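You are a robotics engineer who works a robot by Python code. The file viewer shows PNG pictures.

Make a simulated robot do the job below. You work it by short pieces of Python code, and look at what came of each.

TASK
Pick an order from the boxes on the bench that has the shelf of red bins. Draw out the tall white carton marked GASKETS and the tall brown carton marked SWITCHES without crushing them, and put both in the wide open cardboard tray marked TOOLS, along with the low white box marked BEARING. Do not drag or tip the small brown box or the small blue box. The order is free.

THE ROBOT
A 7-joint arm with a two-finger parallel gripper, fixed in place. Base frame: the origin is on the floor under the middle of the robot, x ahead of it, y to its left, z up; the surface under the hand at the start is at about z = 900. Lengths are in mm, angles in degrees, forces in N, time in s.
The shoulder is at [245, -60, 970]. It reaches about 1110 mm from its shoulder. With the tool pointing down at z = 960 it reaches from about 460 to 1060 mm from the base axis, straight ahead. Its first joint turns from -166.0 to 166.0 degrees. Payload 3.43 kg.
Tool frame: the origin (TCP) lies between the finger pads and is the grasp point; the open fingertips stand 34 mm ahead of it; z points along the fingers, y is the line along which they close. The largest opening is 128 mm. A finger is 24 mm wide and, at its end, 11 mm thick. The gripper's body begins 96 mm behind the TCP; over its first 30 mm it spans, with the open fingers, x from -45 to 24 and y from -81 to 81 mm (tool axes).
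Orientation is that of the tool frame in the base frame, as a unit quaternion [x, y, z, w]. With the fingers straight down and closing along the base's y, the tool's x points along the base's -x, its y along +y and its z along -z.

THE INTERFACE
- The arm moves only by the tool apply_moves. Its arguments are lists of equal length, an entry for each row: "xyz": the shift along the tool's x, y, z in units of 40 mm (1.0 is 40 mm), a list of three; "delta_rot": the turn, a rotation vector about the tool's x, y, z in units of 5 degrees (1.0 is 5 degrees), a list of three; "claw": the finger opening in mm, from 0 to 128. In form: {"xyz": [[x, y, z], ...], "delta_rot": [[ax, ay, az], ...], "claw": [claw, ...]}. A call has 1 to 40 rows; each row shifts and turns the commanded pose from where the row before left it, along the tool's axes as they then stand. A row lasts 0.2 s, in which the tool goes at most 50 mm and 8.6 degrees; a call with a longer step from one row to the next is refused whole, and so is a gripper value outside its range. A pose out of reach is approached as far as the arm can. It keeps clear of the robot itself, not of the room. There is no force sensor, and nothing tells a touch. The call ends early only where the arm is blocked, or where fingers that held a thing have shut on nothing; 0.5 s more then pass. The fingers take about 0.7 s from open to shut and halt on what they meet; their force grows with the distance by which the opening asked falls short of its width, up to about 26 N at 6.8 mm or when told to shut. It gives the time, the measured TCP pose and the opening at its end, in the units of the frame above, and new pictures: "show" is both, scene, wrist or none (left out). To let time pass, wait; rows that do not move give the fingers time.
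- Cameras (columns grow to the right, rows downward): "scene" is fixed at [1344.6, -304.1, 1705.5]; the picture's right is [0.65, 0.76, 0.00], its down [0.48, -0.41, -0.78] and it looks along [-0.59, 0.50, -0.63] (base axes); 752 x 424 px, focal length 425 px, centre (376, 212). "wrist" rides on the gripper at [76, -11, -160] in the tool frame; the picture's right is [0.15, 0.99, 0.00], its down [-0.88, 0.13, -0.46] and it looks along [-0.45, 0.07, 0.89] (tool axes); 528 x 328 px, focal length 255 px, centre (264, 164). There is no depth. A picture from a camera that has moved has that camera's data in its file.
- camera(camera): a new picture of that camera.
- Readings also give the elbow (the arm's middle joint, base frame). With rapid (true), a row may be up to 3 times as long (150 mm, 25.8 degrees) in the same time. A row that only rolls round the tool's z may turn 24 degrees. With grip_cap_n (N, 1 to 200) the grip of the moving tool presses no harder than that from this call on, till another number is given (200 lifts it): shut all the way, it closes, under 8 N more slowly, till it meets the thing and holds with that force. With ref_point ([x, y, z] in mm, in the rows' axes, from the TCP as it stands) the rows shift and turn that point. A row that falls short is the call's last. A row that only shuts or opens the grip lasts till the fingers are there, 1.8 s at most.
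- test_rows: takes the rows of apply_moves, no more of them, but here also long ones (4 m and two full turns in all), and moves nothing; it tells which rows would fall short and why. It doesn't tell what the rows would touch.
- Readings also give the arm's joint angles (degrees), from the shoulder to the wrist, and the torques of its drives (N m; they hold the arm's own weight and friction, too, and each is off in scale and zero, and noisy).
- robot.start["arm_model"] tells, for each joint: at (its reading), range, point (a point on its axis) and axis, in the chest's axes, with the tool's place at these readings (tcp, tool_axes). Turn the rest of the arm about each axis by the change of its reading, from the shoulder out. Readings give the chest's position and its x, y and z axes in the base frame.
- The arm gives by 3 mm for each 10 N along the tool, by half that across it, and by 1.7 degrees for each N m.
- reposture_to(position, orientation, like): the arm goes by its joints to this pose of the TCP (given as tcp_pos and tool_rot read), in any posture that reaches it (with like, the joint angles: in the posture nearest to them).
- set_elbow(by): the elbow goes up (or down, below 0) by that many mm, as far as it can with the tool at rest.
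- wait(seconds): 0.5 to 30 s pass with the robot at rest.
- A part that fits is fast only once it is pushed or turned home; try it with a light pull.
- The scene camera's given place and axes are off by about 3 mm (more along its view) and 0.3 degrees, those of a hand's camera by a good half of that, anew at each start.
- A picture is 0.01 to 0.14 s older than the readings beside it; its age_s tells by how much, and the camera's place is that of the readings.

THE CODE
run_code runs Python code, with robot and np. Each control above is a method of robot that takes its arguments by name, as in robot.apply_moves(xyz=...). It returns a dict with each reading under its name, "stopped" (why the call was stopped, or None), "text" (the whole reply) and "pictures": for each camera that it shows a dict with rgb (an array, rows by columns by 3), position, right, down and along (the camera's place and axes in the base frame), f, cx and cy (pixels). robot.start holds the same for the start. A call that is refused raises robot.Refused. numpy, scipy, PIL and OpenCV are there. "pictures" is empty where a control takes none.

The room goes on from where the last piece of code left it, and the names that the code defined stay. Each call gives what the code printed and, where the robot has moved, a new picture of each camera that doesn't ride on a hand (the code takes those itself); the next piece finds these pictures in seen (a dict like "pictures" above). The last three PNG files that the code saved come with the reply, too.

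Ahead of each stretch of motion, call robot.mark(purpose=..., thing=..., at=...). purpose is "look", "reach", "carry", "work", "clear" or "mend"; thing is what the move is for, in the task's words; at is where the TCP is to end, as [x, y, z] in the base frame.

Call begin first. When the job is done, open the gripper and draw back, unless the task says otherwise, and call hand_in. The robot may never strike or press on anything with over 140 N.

Request:
begin()

```text
The code runs in /workdir/runs/start0.
time_s: 0.0
tcp_pos: [319.3, 370.8, 1327.3]
tool_rot: [0.0, 1.0, 0.001, -0.001]
gripper_width: 128.2
joint angles: [-84.0, 2.3, -1.6, 70.5, -2.0, 107.0, 84.3]
joint torques: [1.25, -14.87, -2.26, -9.92, -0.1, -0.01, 0.04]
elbow: [252.6, 0.2, 1424.7]
chest position: [258.4, 0.3, 966.6]
chest axes: [[0.9999, 0.0002, -0.0136], [-0.0002, 1.0, 0.0], [0.0136, 0.0, 0.9999]]
at 0 s; pictures: scene
```

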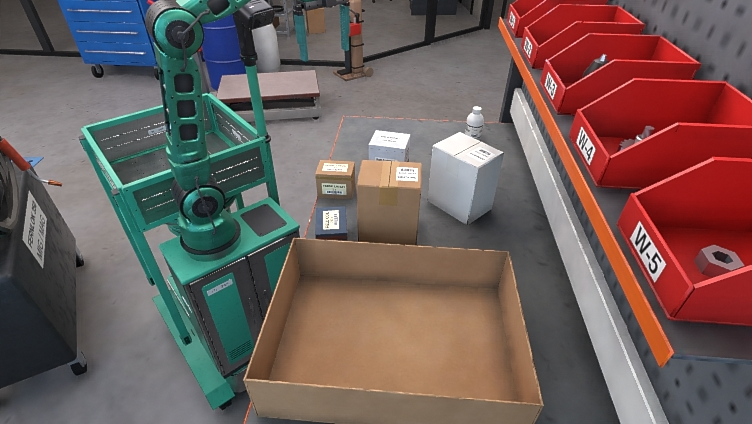

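```python
import json
from PIL import Image
s=robot.start
for k,v in s.items():
    if k!='pictures': print(k, v)
print(s['pictures'].keys())
sc=robot.camera(camera='scene')
wr=robot.camera(camera='wrist')
for r in (sc,wr):
    for n,p in r['pictures'].items():
        print(n,{k:v for k,v in p.items() if k!='rgb'})
Image.fromarray(wr['pictures']['wrist']['rgb']).resize((1056,656),Image.LANCZOS).save('w.png')
im=Image.fromarray(sc['pictures']['scene']['rgb'])
im.crop((290,90,540,260)).resize((1500,1020),Image.LANCZOS).save('s.png')
im.resize((1504,848),Image.LANCZOS).save('s2.png')
```

```text
stopped None
text time_s: 0.0
tcp_pos: [319.3, 370.8, 1327.3]
tool_rot: [0.0, 1.0, 0.001, -0.001]
gripper_width: 128.2
joint angles: [-84.0, 2.3, -1.6, 70.5, -2.0, 107.0, 84.3]
joint torques: [1.25, -14.87, -2.26, -9.92, -0.1, -0.01, 0.04]
elbow: [252.6, 0.2, 1424.7]
chest position: [258.4, 0.3, 966.6]
chest axes: [[0.9999, 0.0002, -0.0136], [-0.0002, 1.0, 0.0], [0.0136, 0.0, 0.9999]]
time_s 0.0
tcp_pos [319.3, 370.8, 1327.3]
tool_rot [0.0, 1.0, 0.001, -0.001]
gripper_width 128.2
joint angles [-84.0, 2.3, -1.6, 70.5, -2.0, 107.0, 84.3]
joint torques [1.25, -14.87, -2.26, -9.92, -0.1, -0.01, 0.04]
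elbow [252.6, 0.2, 1424.7]
chest position [258.4, 0.3, 966.6]
chest axes [[0.9999, 0.0002, -0.0136], [-0.0002, 1.0, 0.0], [0.0136, 0.0, 0.9999]]
arm_model {'at': [-83.96, 2.29, -1.61, 70.48, -2.01, 107.01, 84.25], 'range': [[-164.0, 164.0], [-84.0, 118.0], [-147.0, 147.0], [2.0, 147.0], [-84.0, 84.0], [-115.0, 115.0], [-172.0, 172.0]], 'point': [[-11.2, -60.0, -146.5], [-13.3, -60.0, 3.5], [-14.5, -54.6, 140.1], [-12.0, -0.9, 457.3], [24.8, 287.9, 591.5], [32.4, 369.9, 617.2], [34.2, 370.1, 547.2]], 'axis': [[0.0136, 0.0, -0.9999], [-0.9944, 0.1053, -0.0136], [-0.0094, 0.0397, 0.9992], [-0.991, 0.1331, -0.0146], [0.0535, 0.2935, -0.9545], [-0.9947, 0.0999, -0.0251], [0.0254, 0.0025, -0.9997]], 'slides': [False, False, False, False, False, False, False], 'tcp': [38.8, 370.6, 366.3], 'tool_axes': [[-0.9997, -0.0003, -0.0254], [-0.0004, 1.0, 0.0025], [0.0254, 0.0025, -0.9997]]}
dict_keys(['scene', 'wrist'])
scene {'position': array([1344.6, -304.1, 1705.5]), 'right': array([0.6468, 0.7626, 0.    ]), 'down': array([ 0.4797, -0.4069, -0.7774]), 'along': array([-0.5929,  0.5029, -0.629 ]), 'f': 425.3, 'cx': 376.0, 'cy': 212.0, 'age_s': 0.021}
wrist {'position': array([ 245.5,  360. , 1486.5]), 'right': array([-0.1464,  0.9893,  0.0026]), 'down': array([0.8808, 0.1292, 0.4554]), 'along': array([ 0.4502,  0.069 , -0.8903]), 'f': 255.3, 'cx': 264.0, 'cy': 164.0, 'age_s': 0.02}
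at 0 s; pictures: w.png, s.png, s2.png
```

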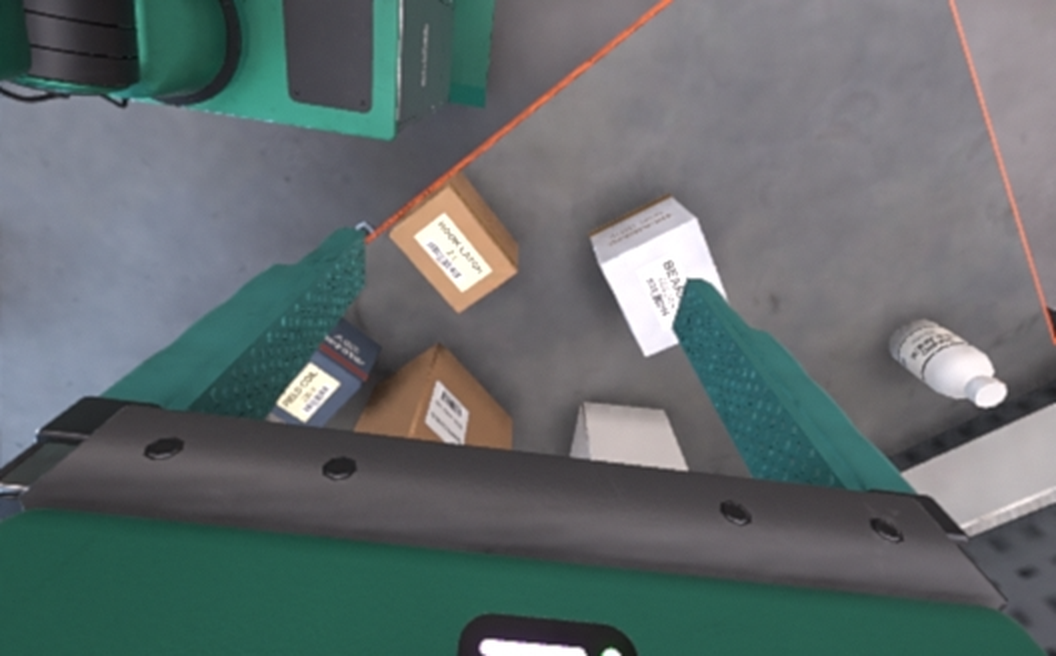

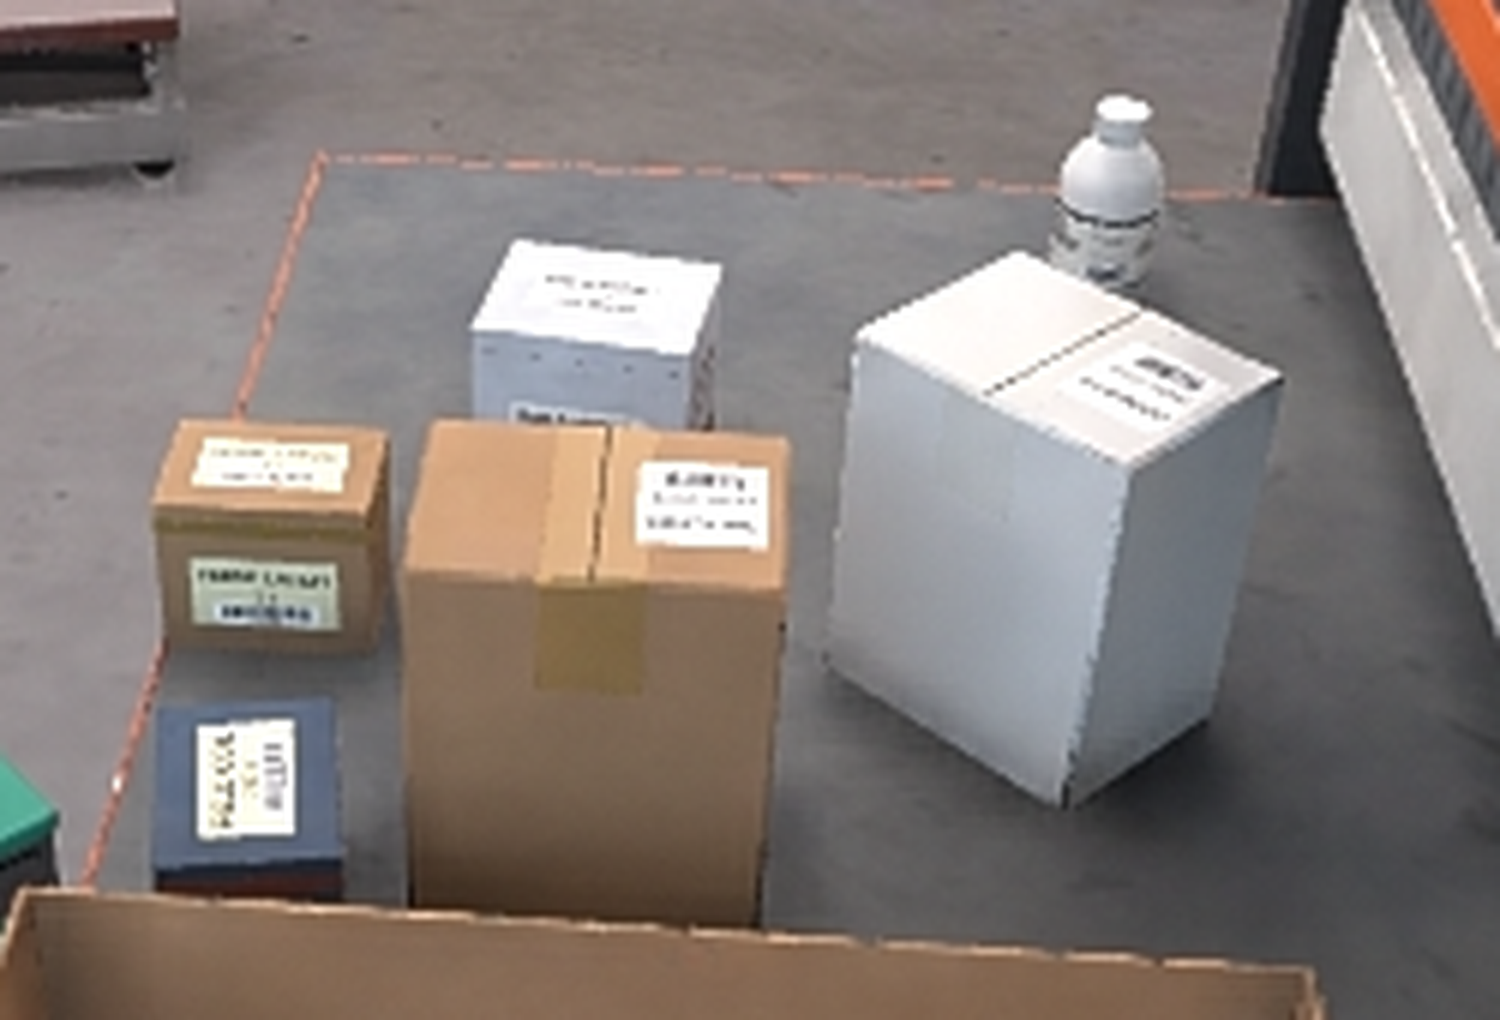

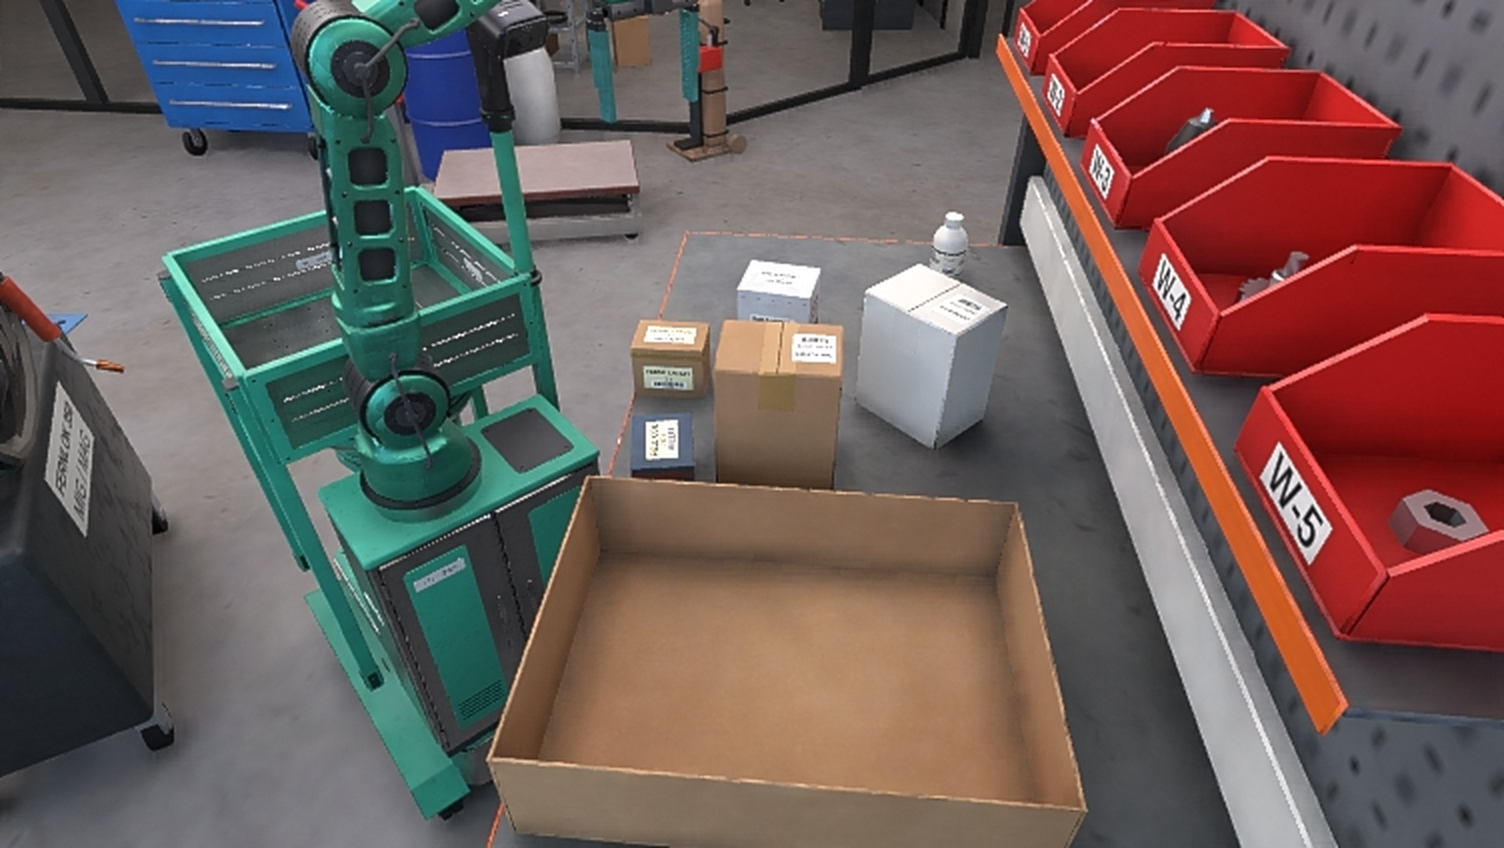

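```python
from scipy.spatial.transform import Rotation as R
from PIL import ImageDraw
S0=sc['pictures']['scene']; W0=wr['pictures']['wrist']
def ray(p,u,v):
    d=np.array(p['along'])+np.array(p['right'])*(u-p['cx'])/p['f']+np.array(p['down'])*(v-p['cy'])/p['f']
    return np.array(p['position'],float),d/np.linalg.norm(d)
def atz(p,u,v,z):
    o,d=ray(p,u,v); return o+d*(z-o[2])/d[2]
def proj(p,X):
    q=np.array(X,float)-p['position']; z=q@p['along']
    return np.array([p['cx']+p['f']*(q@p['right'])/z,p['cy']+p['f']*(q@p['down'])/z]).T
def tri(obs):
    A=np.zeros((3,3));b=np.zeros(3)
    for p,u,v in obs:
        o,d=ray(p,u,v);M=np.eye(3)-np.outer(d,d);A+=M;b+=M@o
    X=np.linalg.solve(A,b)
    return X.round(1),[ (proj(p,X)-[u,v]).round(1) for p,u,v in obs]
def crop(p,box,k,name,grid=10):
    im=Image.fromarray(p['rgb']).crop(box).resize(((box[2]-box[0])*k,(box[3]-box[1])*k),Image.BICUBIC)
    d=ImageDraw.Draw(im)
    if grid:
        for x in range((box[0]//grid+1)*grid,box[2],grid):
            d.line([((x-box[0])*k,0),((x-box[0])*k,8)],fill='yellow'); d.text(((x-box[0])*k+2,8),str(x),fill='yellow')
        for y in range((box[1]//grid+1)*grid,box[3],grid):
            d.line([(0,(y-box[1])*k),(8,(y-box[1])*k)],fill='yellow'); d.text((10,(y-box[1])*k-4),str(y),fill='yellow')
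    im.save(name); return im
def s6(x,y): return (S0,290+x/6,90+y/6)
def w2(x,y): return (W0,x/2,y/2)
# small brown top corners
print('smallbrown',tri([s6(385,430),w2(517,270)]),tri([s6(370,515),w2(459,312)]),tri([s6(152,503),w2(390,234)]))
print('bearing',tri([s6(470,325),w2(592,238)]),tri([s6(690,353),w2(646,356)]), tri([s6(515,240),w2(697,218)]))
print('bottle',tri([s6(1125,105),w2(990,393)]))
for nm,pts in dict(whiteb=[(825,660),(1065,808),(1210,718)],sb=[(165,648),(378,655)],edge=[(320,157),(90,880),(1260,195)]).items():
    print(nm,[atz(*s6(*q),900).round() for q in pts])
crop(W0,(170,70,380,240),6,'w.png')
```

```text
smallbrown (array([432.8, 378.3, 988.6]), [array([-0.3,  0.1]), array([0.4, 0.3])]) (array([489.8, 323.5, 988.5]), [array([-0.5,  0.1]), array([0.6, 0.4])]) (array([412.5, 246.9, 989.8]), [array([-0., -0.]), array([0.1, 0.1])])
bearing (array([391.2, 456.4, 999.4]), [array([-3.5,  1.3]), array([4.7, 4.1])]) (array([ 503.2,  529.6, 1008.4]), [array([-0.3,  0.2]), array([0.4, 0.4])]) (array([ 348.4,  539. , 1009.3]), [array([-0.2,  0.1]), array([0.4, 0.3])])
bottle (array([ 484.9,  906.4, 1027.2]), [array([-0.5,  0.6]), array([1.3, 0.8])])
whiteb [array([644., 501., 900.]), array([802., 505., 900.]), array([804., 615., 900.])]
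sb [array([413., 245., 900.]), array([490., 326., 900.])]
edge [array([ 12., 647., 900.]), array([540., 117., 900.]), array([ 470., 1099.,  900.])]
at 0 s; pictures: w.png
```

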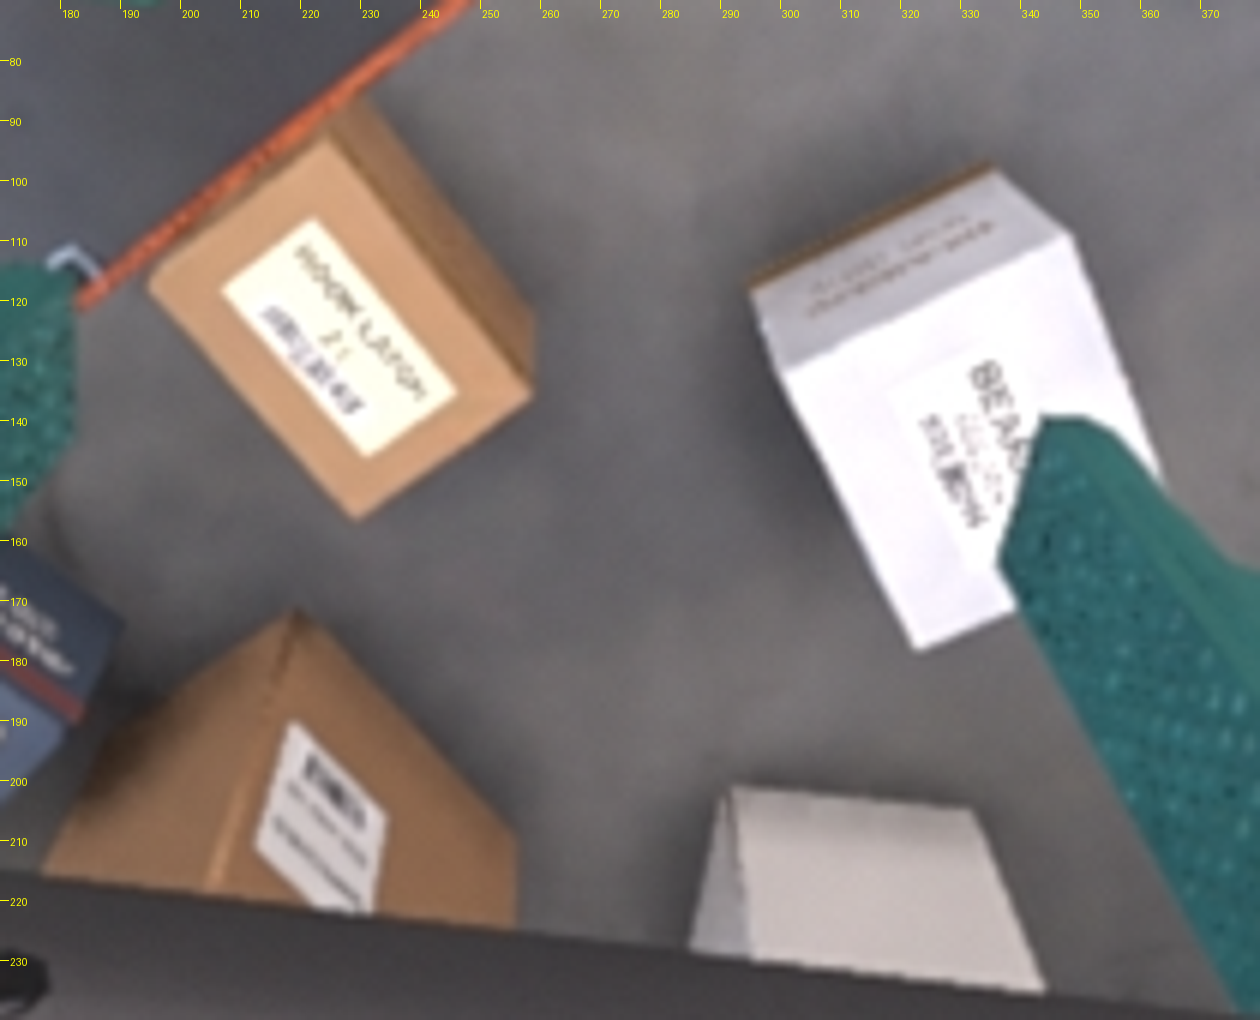

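```python
from scipy.optimize import least_squares
def corner(b,i,j,k,z0=900):
    cx,cy,th,L,W,H=b[:6]; c,s_=np.cos(np.radians(th)),np.sin(np.radians(th))
    return np.array([cx+c*i*L/2-s_*j*W/2, cy+s_*i*L/2+c*j*W/2, z0+k*H])
def fit(b0,obs,z0=900):
    def f(b): return np.concatenate([proj(p,corner(b,*ijk,z0))-[u,v] for ijk,(p,u,v) in obs])
    r=least_squares(f,b0); print(r.x.round(1),'res',r.fun.round(1)); return r.x
def w6(x,y): return (W0,170+x/6,70+y/6)
ow=[((-1,-1,0),s6(825,660)),((1,-1,0),s6(1065,808)),((1,1,0),s6(1210,718)),((-1,-1,1),s6(856,336)),((1,-1,1),s6(1130,468)),((1,1,1),s6(1284,376)),((-1,1,1),s6(1017,250)),((-1,-1,0),w6(729,786)),((-1,1,0),w6(972,810))]
WH=fit([720,560,0,160,110,200],ow)
ob=[((-1,-1,1),s6(404,570)),((1,-1,1),s6(787,590)),((1,1,1),s6(789,438)),((-1,1,1),s6(436,420)),((-1,1,0),w6(297,605)),((1,1,0),w6(517,836))]
BR=fit([670,310,45,160,110,200],ob)
obe=[((-1,-1,1),s6(470,326)),((1,-1,1),s6(690,354)),((1,1,1),s6(722,265)),((-1,1,1),s6(515,240)),((-1,-1,1),w6(783,373)),((1,-1,1),w6(918,652)),((-1,1,1),w6(1072,234)),((-1,-1,0),w6(745,280)),((-1,1,0),w6(990,160))]
BE=fit([430,540,55,120,100,110],obe)
osb=[((-1,-1,1),s6(152,503)),((1,-1,1),s6(370,515)),((1,1,1),s6(386,430)),((-1,1,1),s6(181,420)),((-1,-1,1),w6(147,284)),((1,-1,1),w6(357,521)),((1,1,1),w6(533,396)),((-1,1,1),w6(326,137))]
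SB=fit([430,310,45,110,80,90],osb)
obl=[((-1,-1,1),s6(152,870)),((1,-1,1),s6(343,858)),((1,1,1),s6(335,698)),((-1,1,1),s6(157,708)),((1,1,1),w6(70,727)),((1,1,0),w6(125,625))]
BL=fit([570,200,45,80,100,70],obl)
def s2(x,y): return (S0,x/2,y/2)
otr=[((-1,-1,1),s2(489,757)),((1,-1,1),s2(1087,810)),((1,1,1),s2(1018,503)),((-1,1,1),s2(587,476)),((-1,-1,0),s2(516,833)),((-1,1,0),s2(600,553)),((1,1,0),s2(997,580))]
TR=fit([900,130,55,550,400,120],otr)
def overlay(p,boxes,k,name,box=None):
    im=Image.fromarray(p['rgb']); box=box or (0,0,*im.size)
    im=im.crop(box).resize(((box[2]-box[0])*k,(box[3]-box[1])*k),Image.BICUBIC); d=ImageDraw.Draw(im)
    for b in boxes:
        z0=b[6] if len(b)>6 else 900
        cs=[(-1,-1),(1,-1),(1,1),(-1,1)]
        P=lambda i,j,kk: tuple((proj(p,corner(b,i,j,kk,z0))-box[:2])*k)
        for n in range(4):
            for kk in (0,1): d.line([P(*cs[n],kk),P(*cs[(n+1)%4],kk)],fill='lime')
            d.line([P(*cs[n],0),P(*cs[n],1)],fill='lime')
    im.save(name)
overlay(S0,[WH,BR,BE,SB,BL,TR],3,'s.png',(220,80,600,424))
overlay(W0,[WH,BR,BE,SB,BL],2,'w.png')
```

```text
[723.6 558.4   1.4 158.4 115.  196.8] res [ 0.   0.5  0.2  0.7  0.1 -0.8  0.2 -0.8 -0.4  0.1  0.   0.2 -0.4  0.4
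  0.2  0.1  0.1  0.2]
[676.6 310.   45.2 156.8 115.2 198.3] res [-0.2  0.2 -0.1 -0.2 -0.6 -0.3 -0.7  0.3  0.6  0.6  0.4  0.8]
[426.2 534.1  36.1 120.2 100.4 108.8] res [-0.1  0.3 -0.2  0.1 -0.   0.  -0.2  0.2 -0.   0.2  0.   0.2  0.3  0.1
  0.3 -0.2 -0.3 -0.2]
[423.7 312.2  45.1 109.2  79.2  89.6] res [-0.2  0.3 -0.5 -0.1 -0.  -0.1 -0.3  0.1 -0.1 -0.   0.3 -0.   0.2  0.1
  0.2  0.3]
[618.7 157.1  55.   79.3 108.1  88.4] res [ 0.1 -0.  -0.2  0.  -0.4  0.3 -0.1  0.3  0.1  0.8  0.5 -0.8]
[960.7  72.5  44.6 495.  354.3 132.4] res [-0.4  0.6 -0.3 -0.5  0.3 -0.3  0.4  0.1 -0.2 -0.2  0.3  0.2  0.2  0.1]
at 0 s; pictures: s.png, w.png
```

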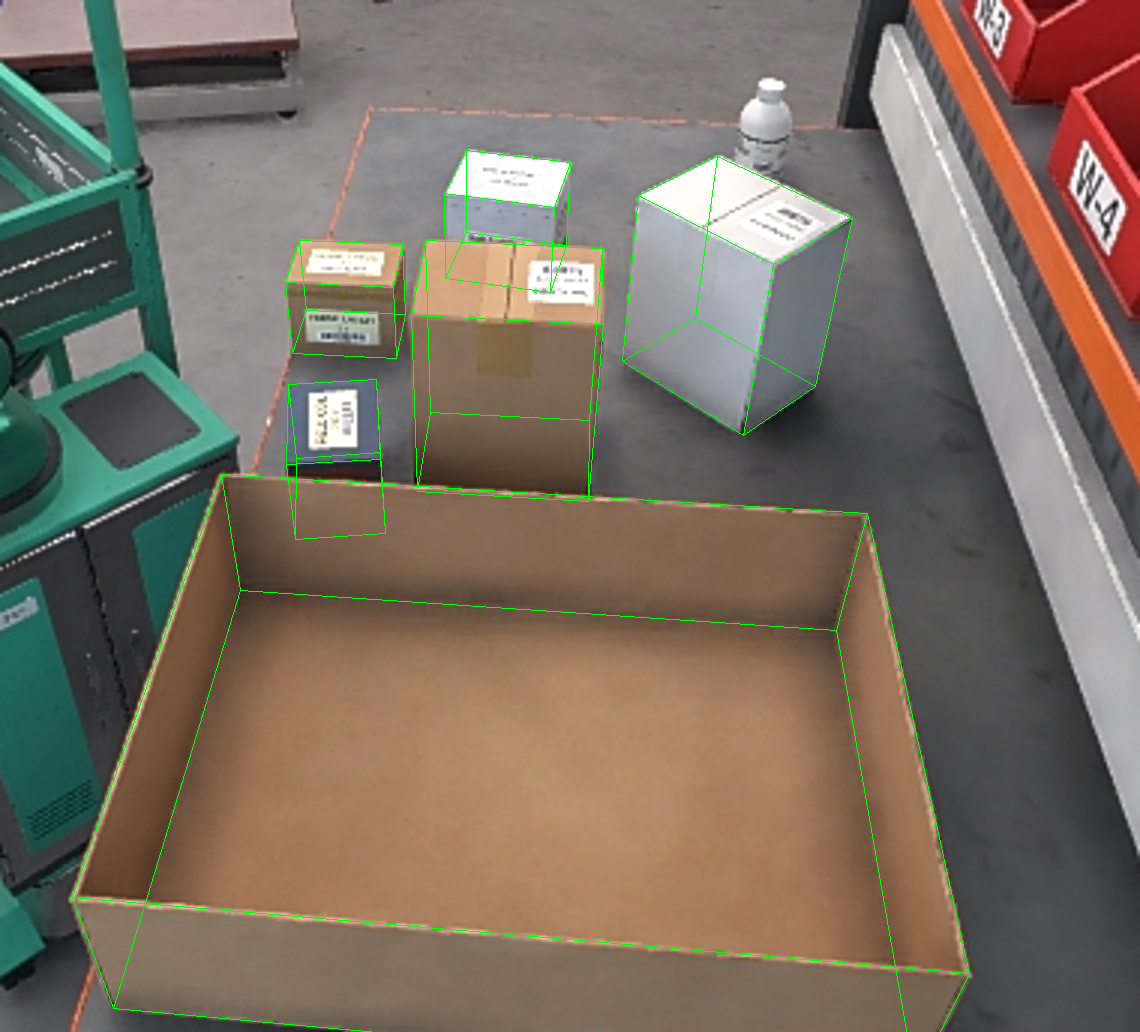

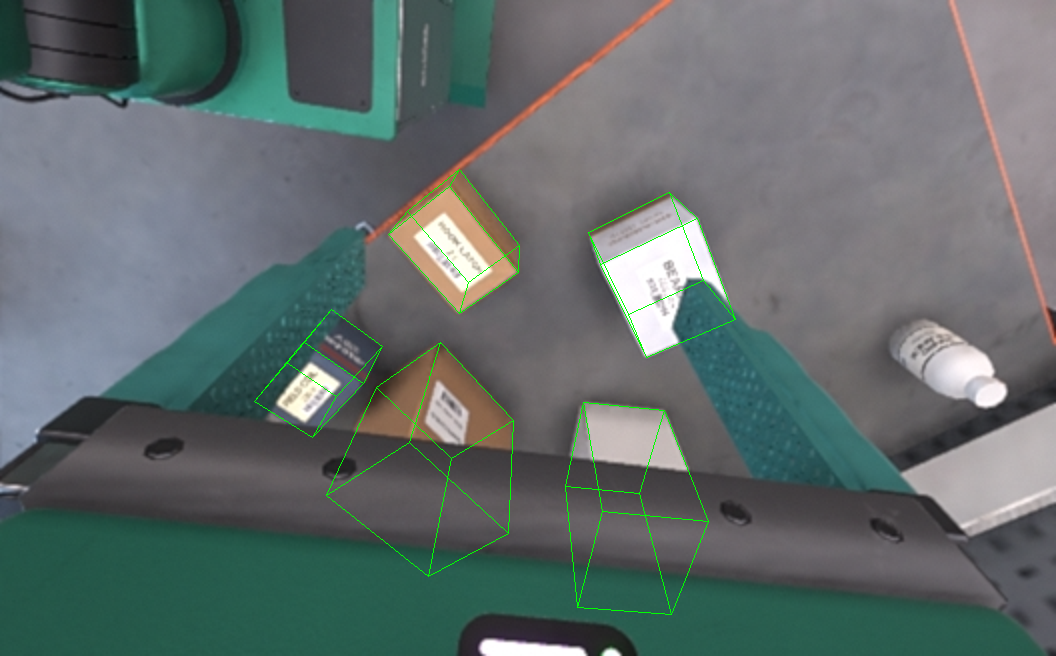

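```python
U=np.array([1,1,0])/np.sqrt(2); V=np.array([-1,1,0])/np.sqrt(2)
def uvz(X): return np.array([X@U,X@V,X[2]]).round()
def atv(p,u,v,vv):
    o,d=ray(p,u,v); return o+d*(vv-o@V)/(d@V)
for vv in (350,400,450):
    X=atv(*s2(1000,37),vv); print(uvz(X), uvz(atz(*s2(1347,705),X[2])), uvz(atv(*s2(998,57),vv)), 'duct',uvz(atv(*s2(1030,178),vv)),uvz(atv(*s2(1020,225),vv)))
for n,b in dict(WH=WH,BR=BR,BE=BE,SB=SB,BL=BL,TR=TR).items():
    print(n,uvz(corner(b,0,0,1)),[uvz(corner(b,i,j,1))[:2] for i,j in [(-1,-1),(1,-1),(1,1),(-1,1)]])
crop(S0,(345,120,515,250),8,'s.png')
crop(S0,(130,0,400,140),5,'s2.png')
```

```text
[1020.  350. 1321.] [1018. -894. 1321.] [1023.  350. 1289.] duct [1117.  350. 1082.] [1117.  350.  990.]
[1030.  400. 1308.] [1028. -885. 1308.] [1032.  400. 1275.] duct [1130.  400. 1062.] [1130.  400.  966.]
[1039.  450. 1295.] [1037. -876. 1295.] [1042.  450. 1262.] duct [1142.  450. 1041.] [1142.  450.  943.]
WH [ 907. -117. 1097.] [array([ 809., -104.]), array([ 924., -213.]), array([1004., -130.]), array([889., -21.])]
BR [ 698. -259. 1098.] [array([ 619., -317.]), array([ 776., -317.]), array([ 776., -201.]), array([ 619., -202.])]
BE [ 679.   76. 1009.] [array([612.,  36.]), array([731.,  17.]), array([746., 116.]), array([627., 135.])]
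SB [520. -79. 990.] [array([ 466., -119.]), array([ 575., -118.]), array([575., -39.]), array([466., -39.])]
BL [ 549. -326.  988.] [array([ 519., -386.]), array([ 597., -373.]), array([ 578., -266.]), array([ 500., -280.])]
TR [ 731. -628. 1032.] [array([ 482., -803.]), array([ 977., -807.]), array([ 979., -453.]), array([ 484., -449.])]
at 0 s; pictures: s.png, s2.png
```

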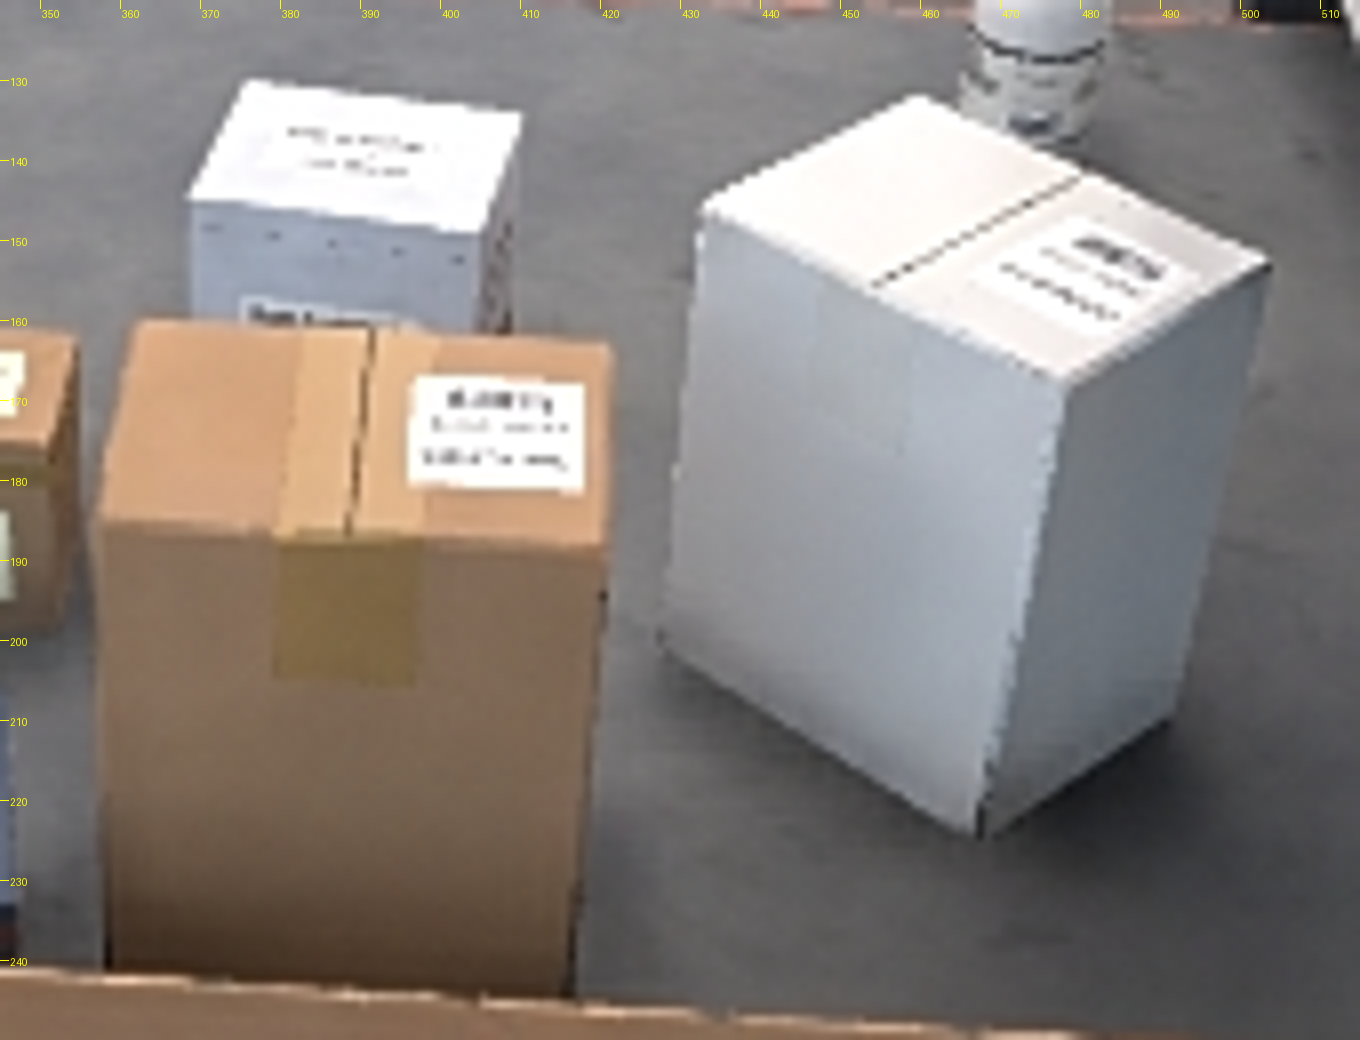

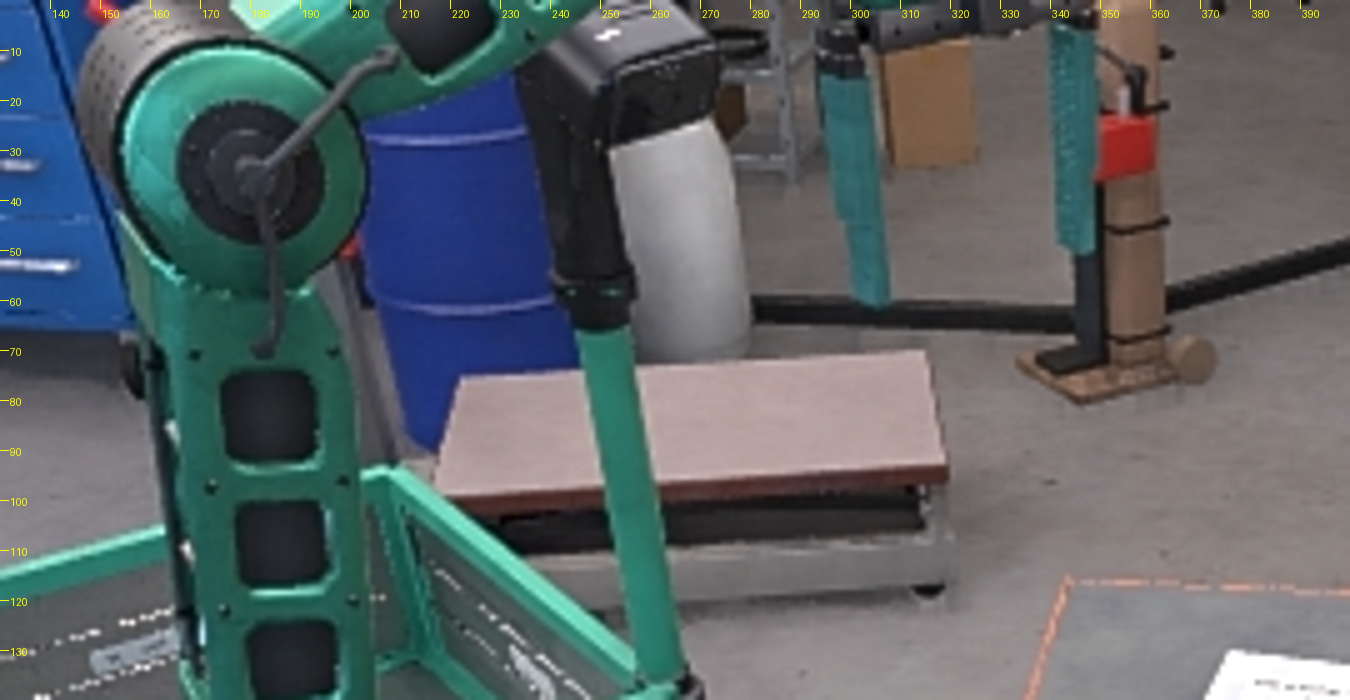

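```python
from scipy.spatial.transform import Slerp
def ori(th,lean=0):
    t,l=np.radians(th),np.radians(lean)
    y=np.array([-np.sin(t),np.cos(t),0]); z=np.array([np.sin(l)*np.cos(t),np.sin(l)*np.sin(t),-np.cos(l)])
    return R.from_matrix(np.c_[np.cross(y,z),y,z])
def B(u,v,z): return U*u+V*v+np.array([0,0,z])
cmd=dict(p=np.array(s['tcp_pos']),r=R.from_quat(s['tool_rot']),c=128.)
def rows_from(poses,p0=None,r0=None):
    p=cmd['p'] if p0 is None else p0; r=cmd['r'] if r0 is None else r0
    xyz=[];dr=[];cl=[]
    for P,Rr,c in poses:
        xyz.append((r.inv().apply(np.array(P)-p)/40).tolist()); dr.append((np.degrees((r.inv()*Rr).as_rotvec())/5).tolist()); cl.append(float(c))
        p=np.array(P,float);r=Rr
    return dict(xyz=xyz,delta_rot=dr,claw=cl)
def path(wps,step=42,acc=12,blend=60,rstep=6.5):
    # wps: (pos,rot,claw); corners are rounded, speed eases in and out
    P=[cmd['p']]+[np.array(w[0],float) for w in wps]; Rs=[cmd['r']]+[w[1] for w in wps]; C=[cmd['c']]+[w[2] for w in wps]
    seg=[max(np.linalg.norm(P[i+1]-P[i]),np.degrees((Rs[i].inv()*Rs[i+1]).magnitude())*step/rstep,1e-3) for i in range(len(wps))]
    S=np.r_[0,np.cumsum(seg)]; P=np.array(P); sl=Slerp(S,R.concatenate(Rs))
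    lin=lambda t: np.array([np.interp(t,S,P[:,k]) for k in range(3)])
    def pos(t):
        for i in range(1,len(S)-1):
            b=min(blend,seg[i-1]/2,seg[i]/2)
            if abs(t-S[i])<b:
                a=(t-S[i]+b)/(2*b); return (1-a)**2*lin(S[i]-b)+2*a*(1-a)*P[i]+a*a*lin(S[i]+b)
        return lin(t)
    n=1
    while True:
        v=np.array([min(step,acc*(i+0.6),acc*(n-i-0.4)) for i in range(n)])
        if v.sum()>=S[-1]: break
        n+=1
    T=np.minimum(np.cumsum(v)*S[-1]/v.sum(),S[-1])
    return [(pos(t),sl(t),np.interp(t,S,C)) for t in T]
log=[]
def run(poses,show='wrist',**kw):
    r=robot.apply_moves(**rows_from(poses),show=show,**kw)
    cmd.update(p=np.array(poses[-1][0],float),r=poses[-1][1],c=poses[-1][2]); log.append(r)
    print(r['text']); print('stopped',r['stopped'],'err',(np.array(r['tcp_pos'])-cmd['p']).round(1),np.degrees((R.from_quat(r['tool_rot'])*cmd['r'].inv()).as_rotvec()).round(2))
    return r
def test(poses): print(robot.test_rows(**rows_from(poses))['text'])
test([([426,534,1085],ori(36),128),([426,534,965],ori(36),128),([426,534,1200],ori(36),128),(B(630,-450,1200),ori(44.6),128),(B(620,-705,1130),ori(44.6),128),(B(620,-705,970),ori(44.6),128)])
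test([([677,310,1180],ori(45),128),([677,310,1050],ori(45),128),([677,310,1220],ori(45),128),(B(600,-555,1220),ori(44.6),128),(B(600,-555,1055),ori(44.6),128)])
for l in (15,20):
    test([([700,558,1180],ori(1.4,l),128),([724,558,1050],ori(1.4,l),128),(B(820,-200,1220),ori(20,l),128),(B(795,-555,1220),ori(44.6,l),128),(B(795,-555,1055),ori(44.6,l),128)])
# gripper body width from wrist picture
Rt=R.from_quat(s['tool_rot']); 
for q in [(40,435),(0,485),(965,535),(1003,603),(1056,650),(0,525)]:
    o,d=ray(*w2(*q)); o=Rt.inv().apply(o-s['tcp_pos']); d=Rt.inv().apply(d); print(q,(o+d*(24-o[0])/d[0]).round())
```

```text
every row is in reach
every row is in reach
every row is in reach
every row is in reach
(40, 435) [  24.  -65. -108.]
(0, 485) [  24.  -63. -116.]
(965, 535) [  24.   60. -107.]
(1003, 603) [  24.   57. -118.]
(1056, 650) [  24.   58. -124.]
(0, 525) [  24.  -59. -121.]
at 0 s; pictures: scene
```

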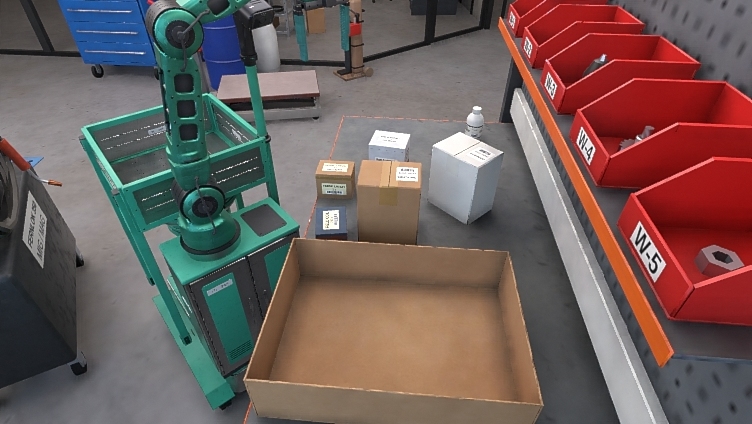

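```python
robot.mark(purpose='reach',thing='low white box marked BEARING',at=[426,534,965])
r=run(path([([426,534,1075],ori(36.1),128)]))
W1=r['pictures']['wrist']
overlay(W1,[BE,WH,BR],3,'w.png')
```

```text
time_s: 3.4
tcp_pos: [425.8, 535.2, 1076.3]
tool_rot: [-0.309, 0.951, 0.002, 0.0]
gripper_width: 128.2
joint angles: [-78.0, 22.5, -6.5, 79.4, -8.6, 77.7, 44.5]
joint torques: [0.83, -27.0, -2.85, -10.48, 0.01, -0.06, -0.03]
elbow: [294.3, 147.5, 1374.3]
joints allow a turn about the tool's z of: [190.0, -270.0]
chest position: [258.4, 0.3, 966.6]
chest axes: [[0.9999, 0.0001, -0.0137], [-0.0001, 1.0, -0.0001], [0.0137, 0.0001, 0.9999]]
stopped None err [-0.2  1.2  1.3] [ 0.22  0.07 -0.1 ]
at 3 s; pictures: scene, w.png
```

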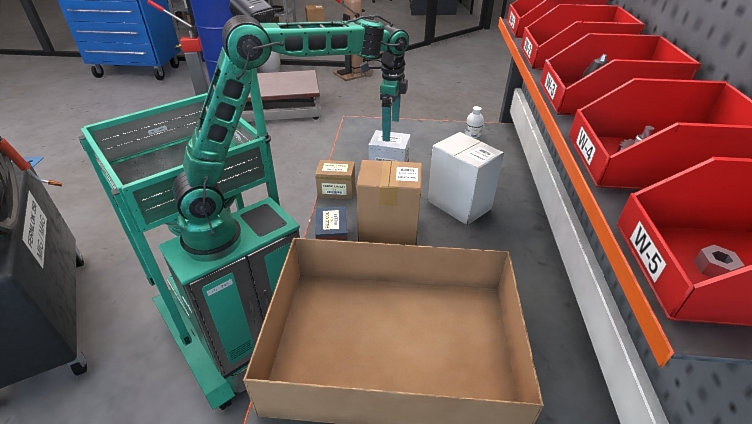

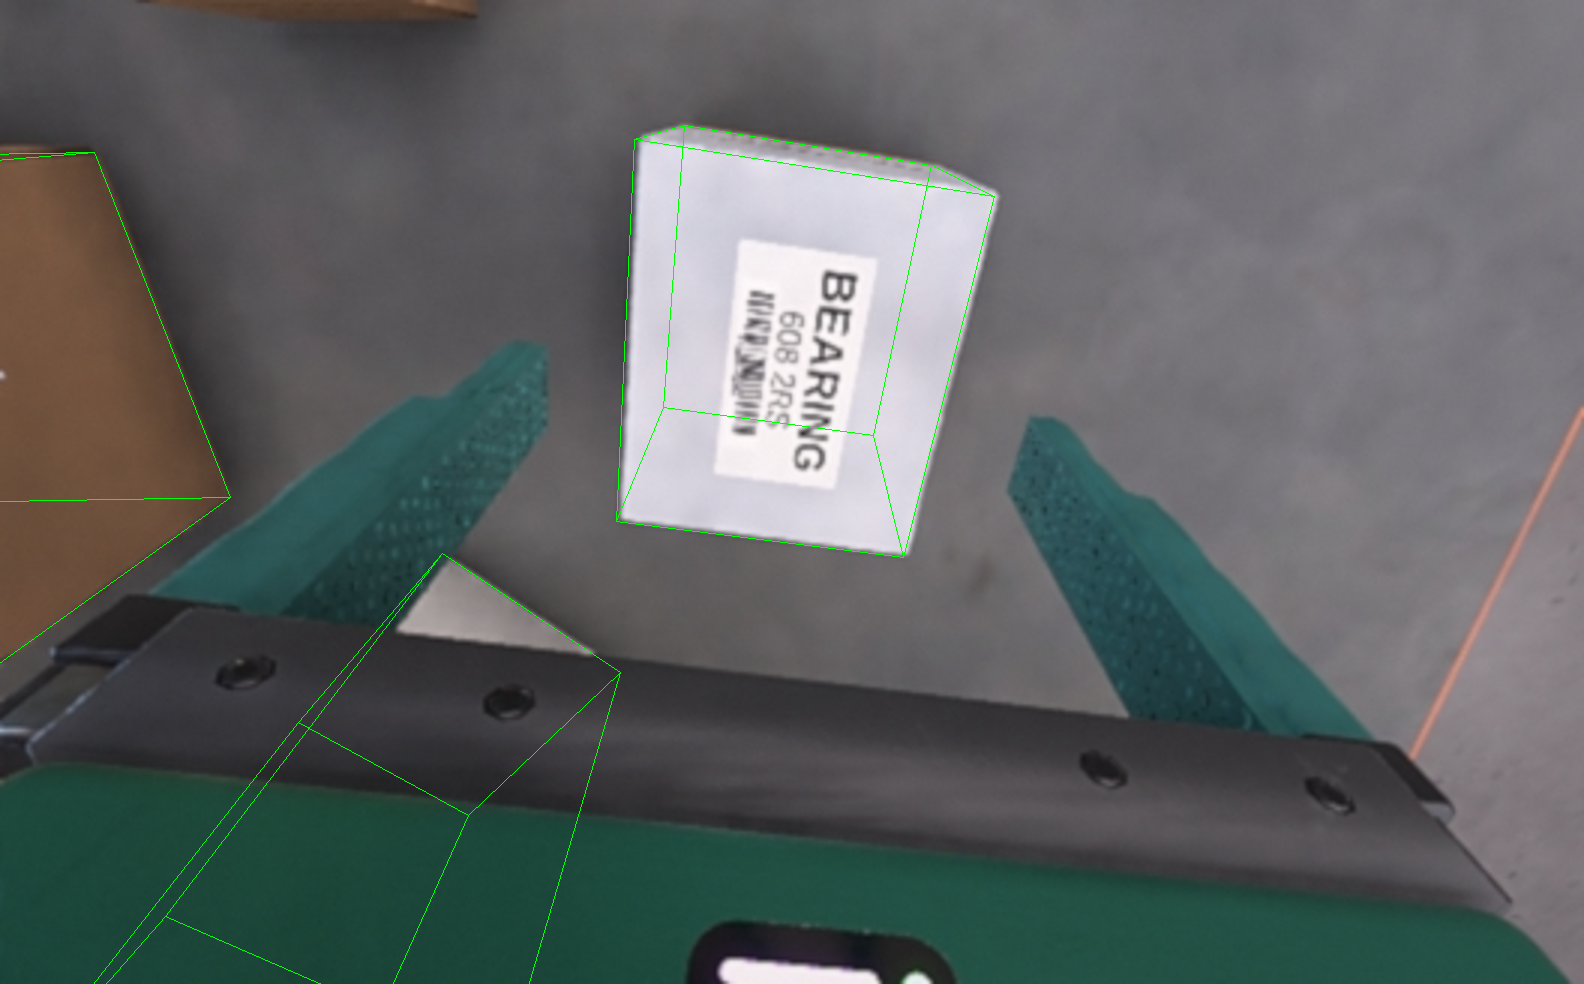

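```python
def toolpt(r,q): return np.array(r['tcp_pos'])+R.from_quat(r['tool_rot']).apply(q)
for q in [(12,-64,34),(-12,-64,34),(12,64,34),(-12,64,34)]: print(q,(proj(W1,toolpt(r,q))*3).round())
r=run(path([([426.5,534,965],ori(36.1),128)],step=30,acc=10))
r=run([(cmd['p'],cmd['r'],0)],grip_cap_n=12)
G=r
Image.fromarray(r['pictures']['wrist']['rgb']).resize((1056,656),Image.LANCZOS).save('w.png')
```

```text
(12, -64, 34) [553. 341.]
(-12, -64, 34) [553. 426.]
(12, 64, 34) [1031.  408.]
(-12, 64, 34) [1007.  487.]
time_s: 4.9
tcp_pos: [426.2, 533.4, 1036.9]
tool_rot: [-0.308, 0.951, -0.04, 0.015]
gripper_width: 128.2
joint angles: [-84.5, 25.3, -12.6, 81.3, -2.6, 76.5, 39.6]
joint torques: [-0.03, -23.07, -4.39, -8.43, 0.22, 0.01, -0.04]
elbow: [272.5, 168.3, 1364.5]
joints allow a turn about the tool's z of: [190.0, -260.0]
chest position: [258.3, 0.2, 966.6]
chest axes: [[0.9999, 0.0001, -0.0135], [-0.0001, 1.0, 0.0001], [0.0135, -0.0001, 0.9999]]
stopped in row 6: the arm was blocked; the commanded pose is now the measured one
stopped stopped in row 6: the arm was blocked; the commanded pose is now the measured one err [-0.3 -0.6 71.9] [-3.82 -3.05 -0.21]
time_s: 10.5
tcp_pos: [428.9, 532.5, 1041.1]
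tool_rot: [-0.308, 0.951, -0.033, 0.016]
gripper_width: 43.1
joint angles: [-83.9, 24.6, -12.2, 81.8, -2.6, 75.8, 39.4]
joint torques: [-1.51, -19.07, -0.62, -5.89, -0.61, -0.68, 0.16]
elbow: [277.9, 163.5, 1370.7]
joints allow a turn about the tool's z of: [190.0, -260.0]
chest position: [258.4, -0.0, 966.6]
chest axes: [[0.9999, 0.0001, -0.0136], [-0.0001, 1.0, 0.0003], [0.0136, -0.0003, 0.9999]]
stopped None err [ 2.4 -1.5 76.1] [-3.03 -2.91 -0.21]
at 11 s; pictures: scene, w.png
```

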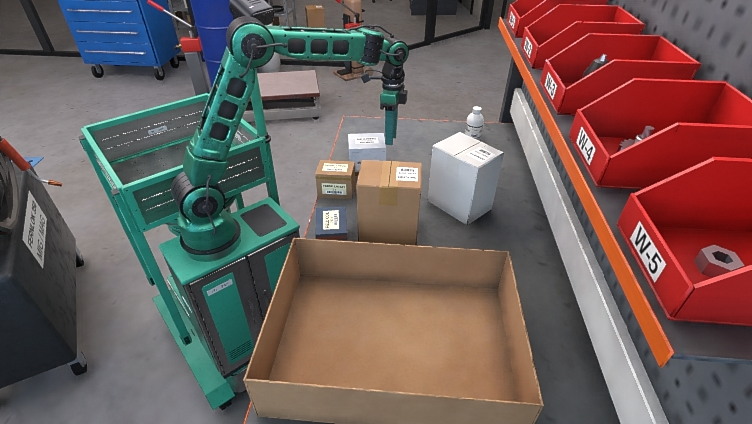

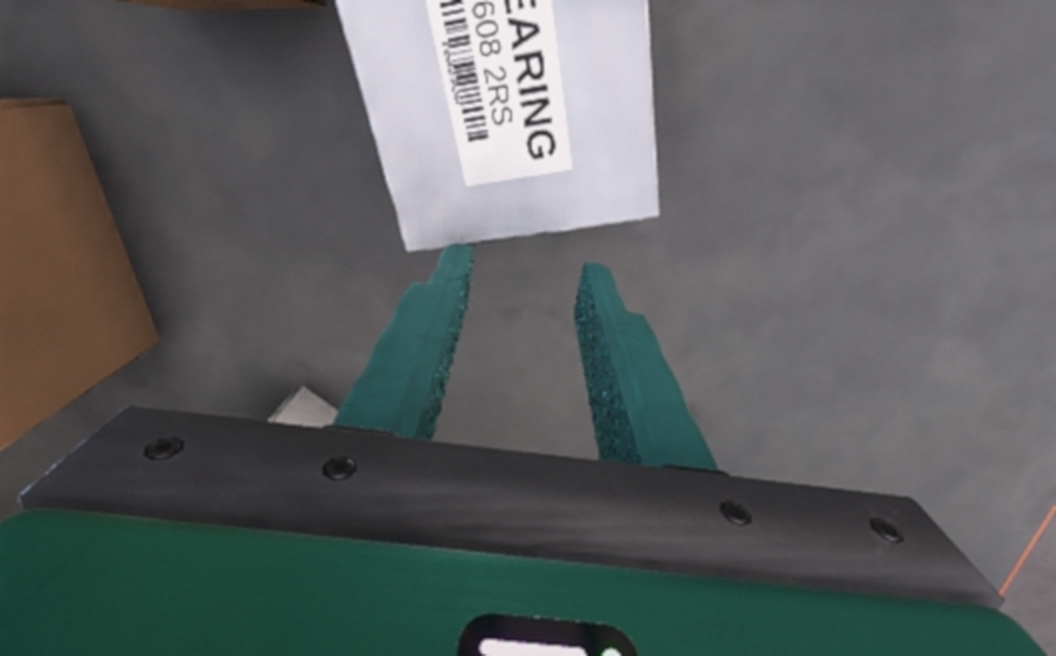

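```python
Wb=log[1]['pictures']['wrist']
overlay(Wb,[BE,WH,BR],2,'w.png')
n=robot.camera(camera='wrist'); print(n['text']); Wn=n['pictures']['wrist']
overlay(Wn,[BE,WH,BR,SB],2,'w2.png')
Sn=robot.camera(camera='scene')['pictures']['scene']
overlay(Sn,[BE,SB],5,'s.png',(180,0,480,220))
```

```text
taken
at 13 s; pictures: w.png, w2.png, s.png
```

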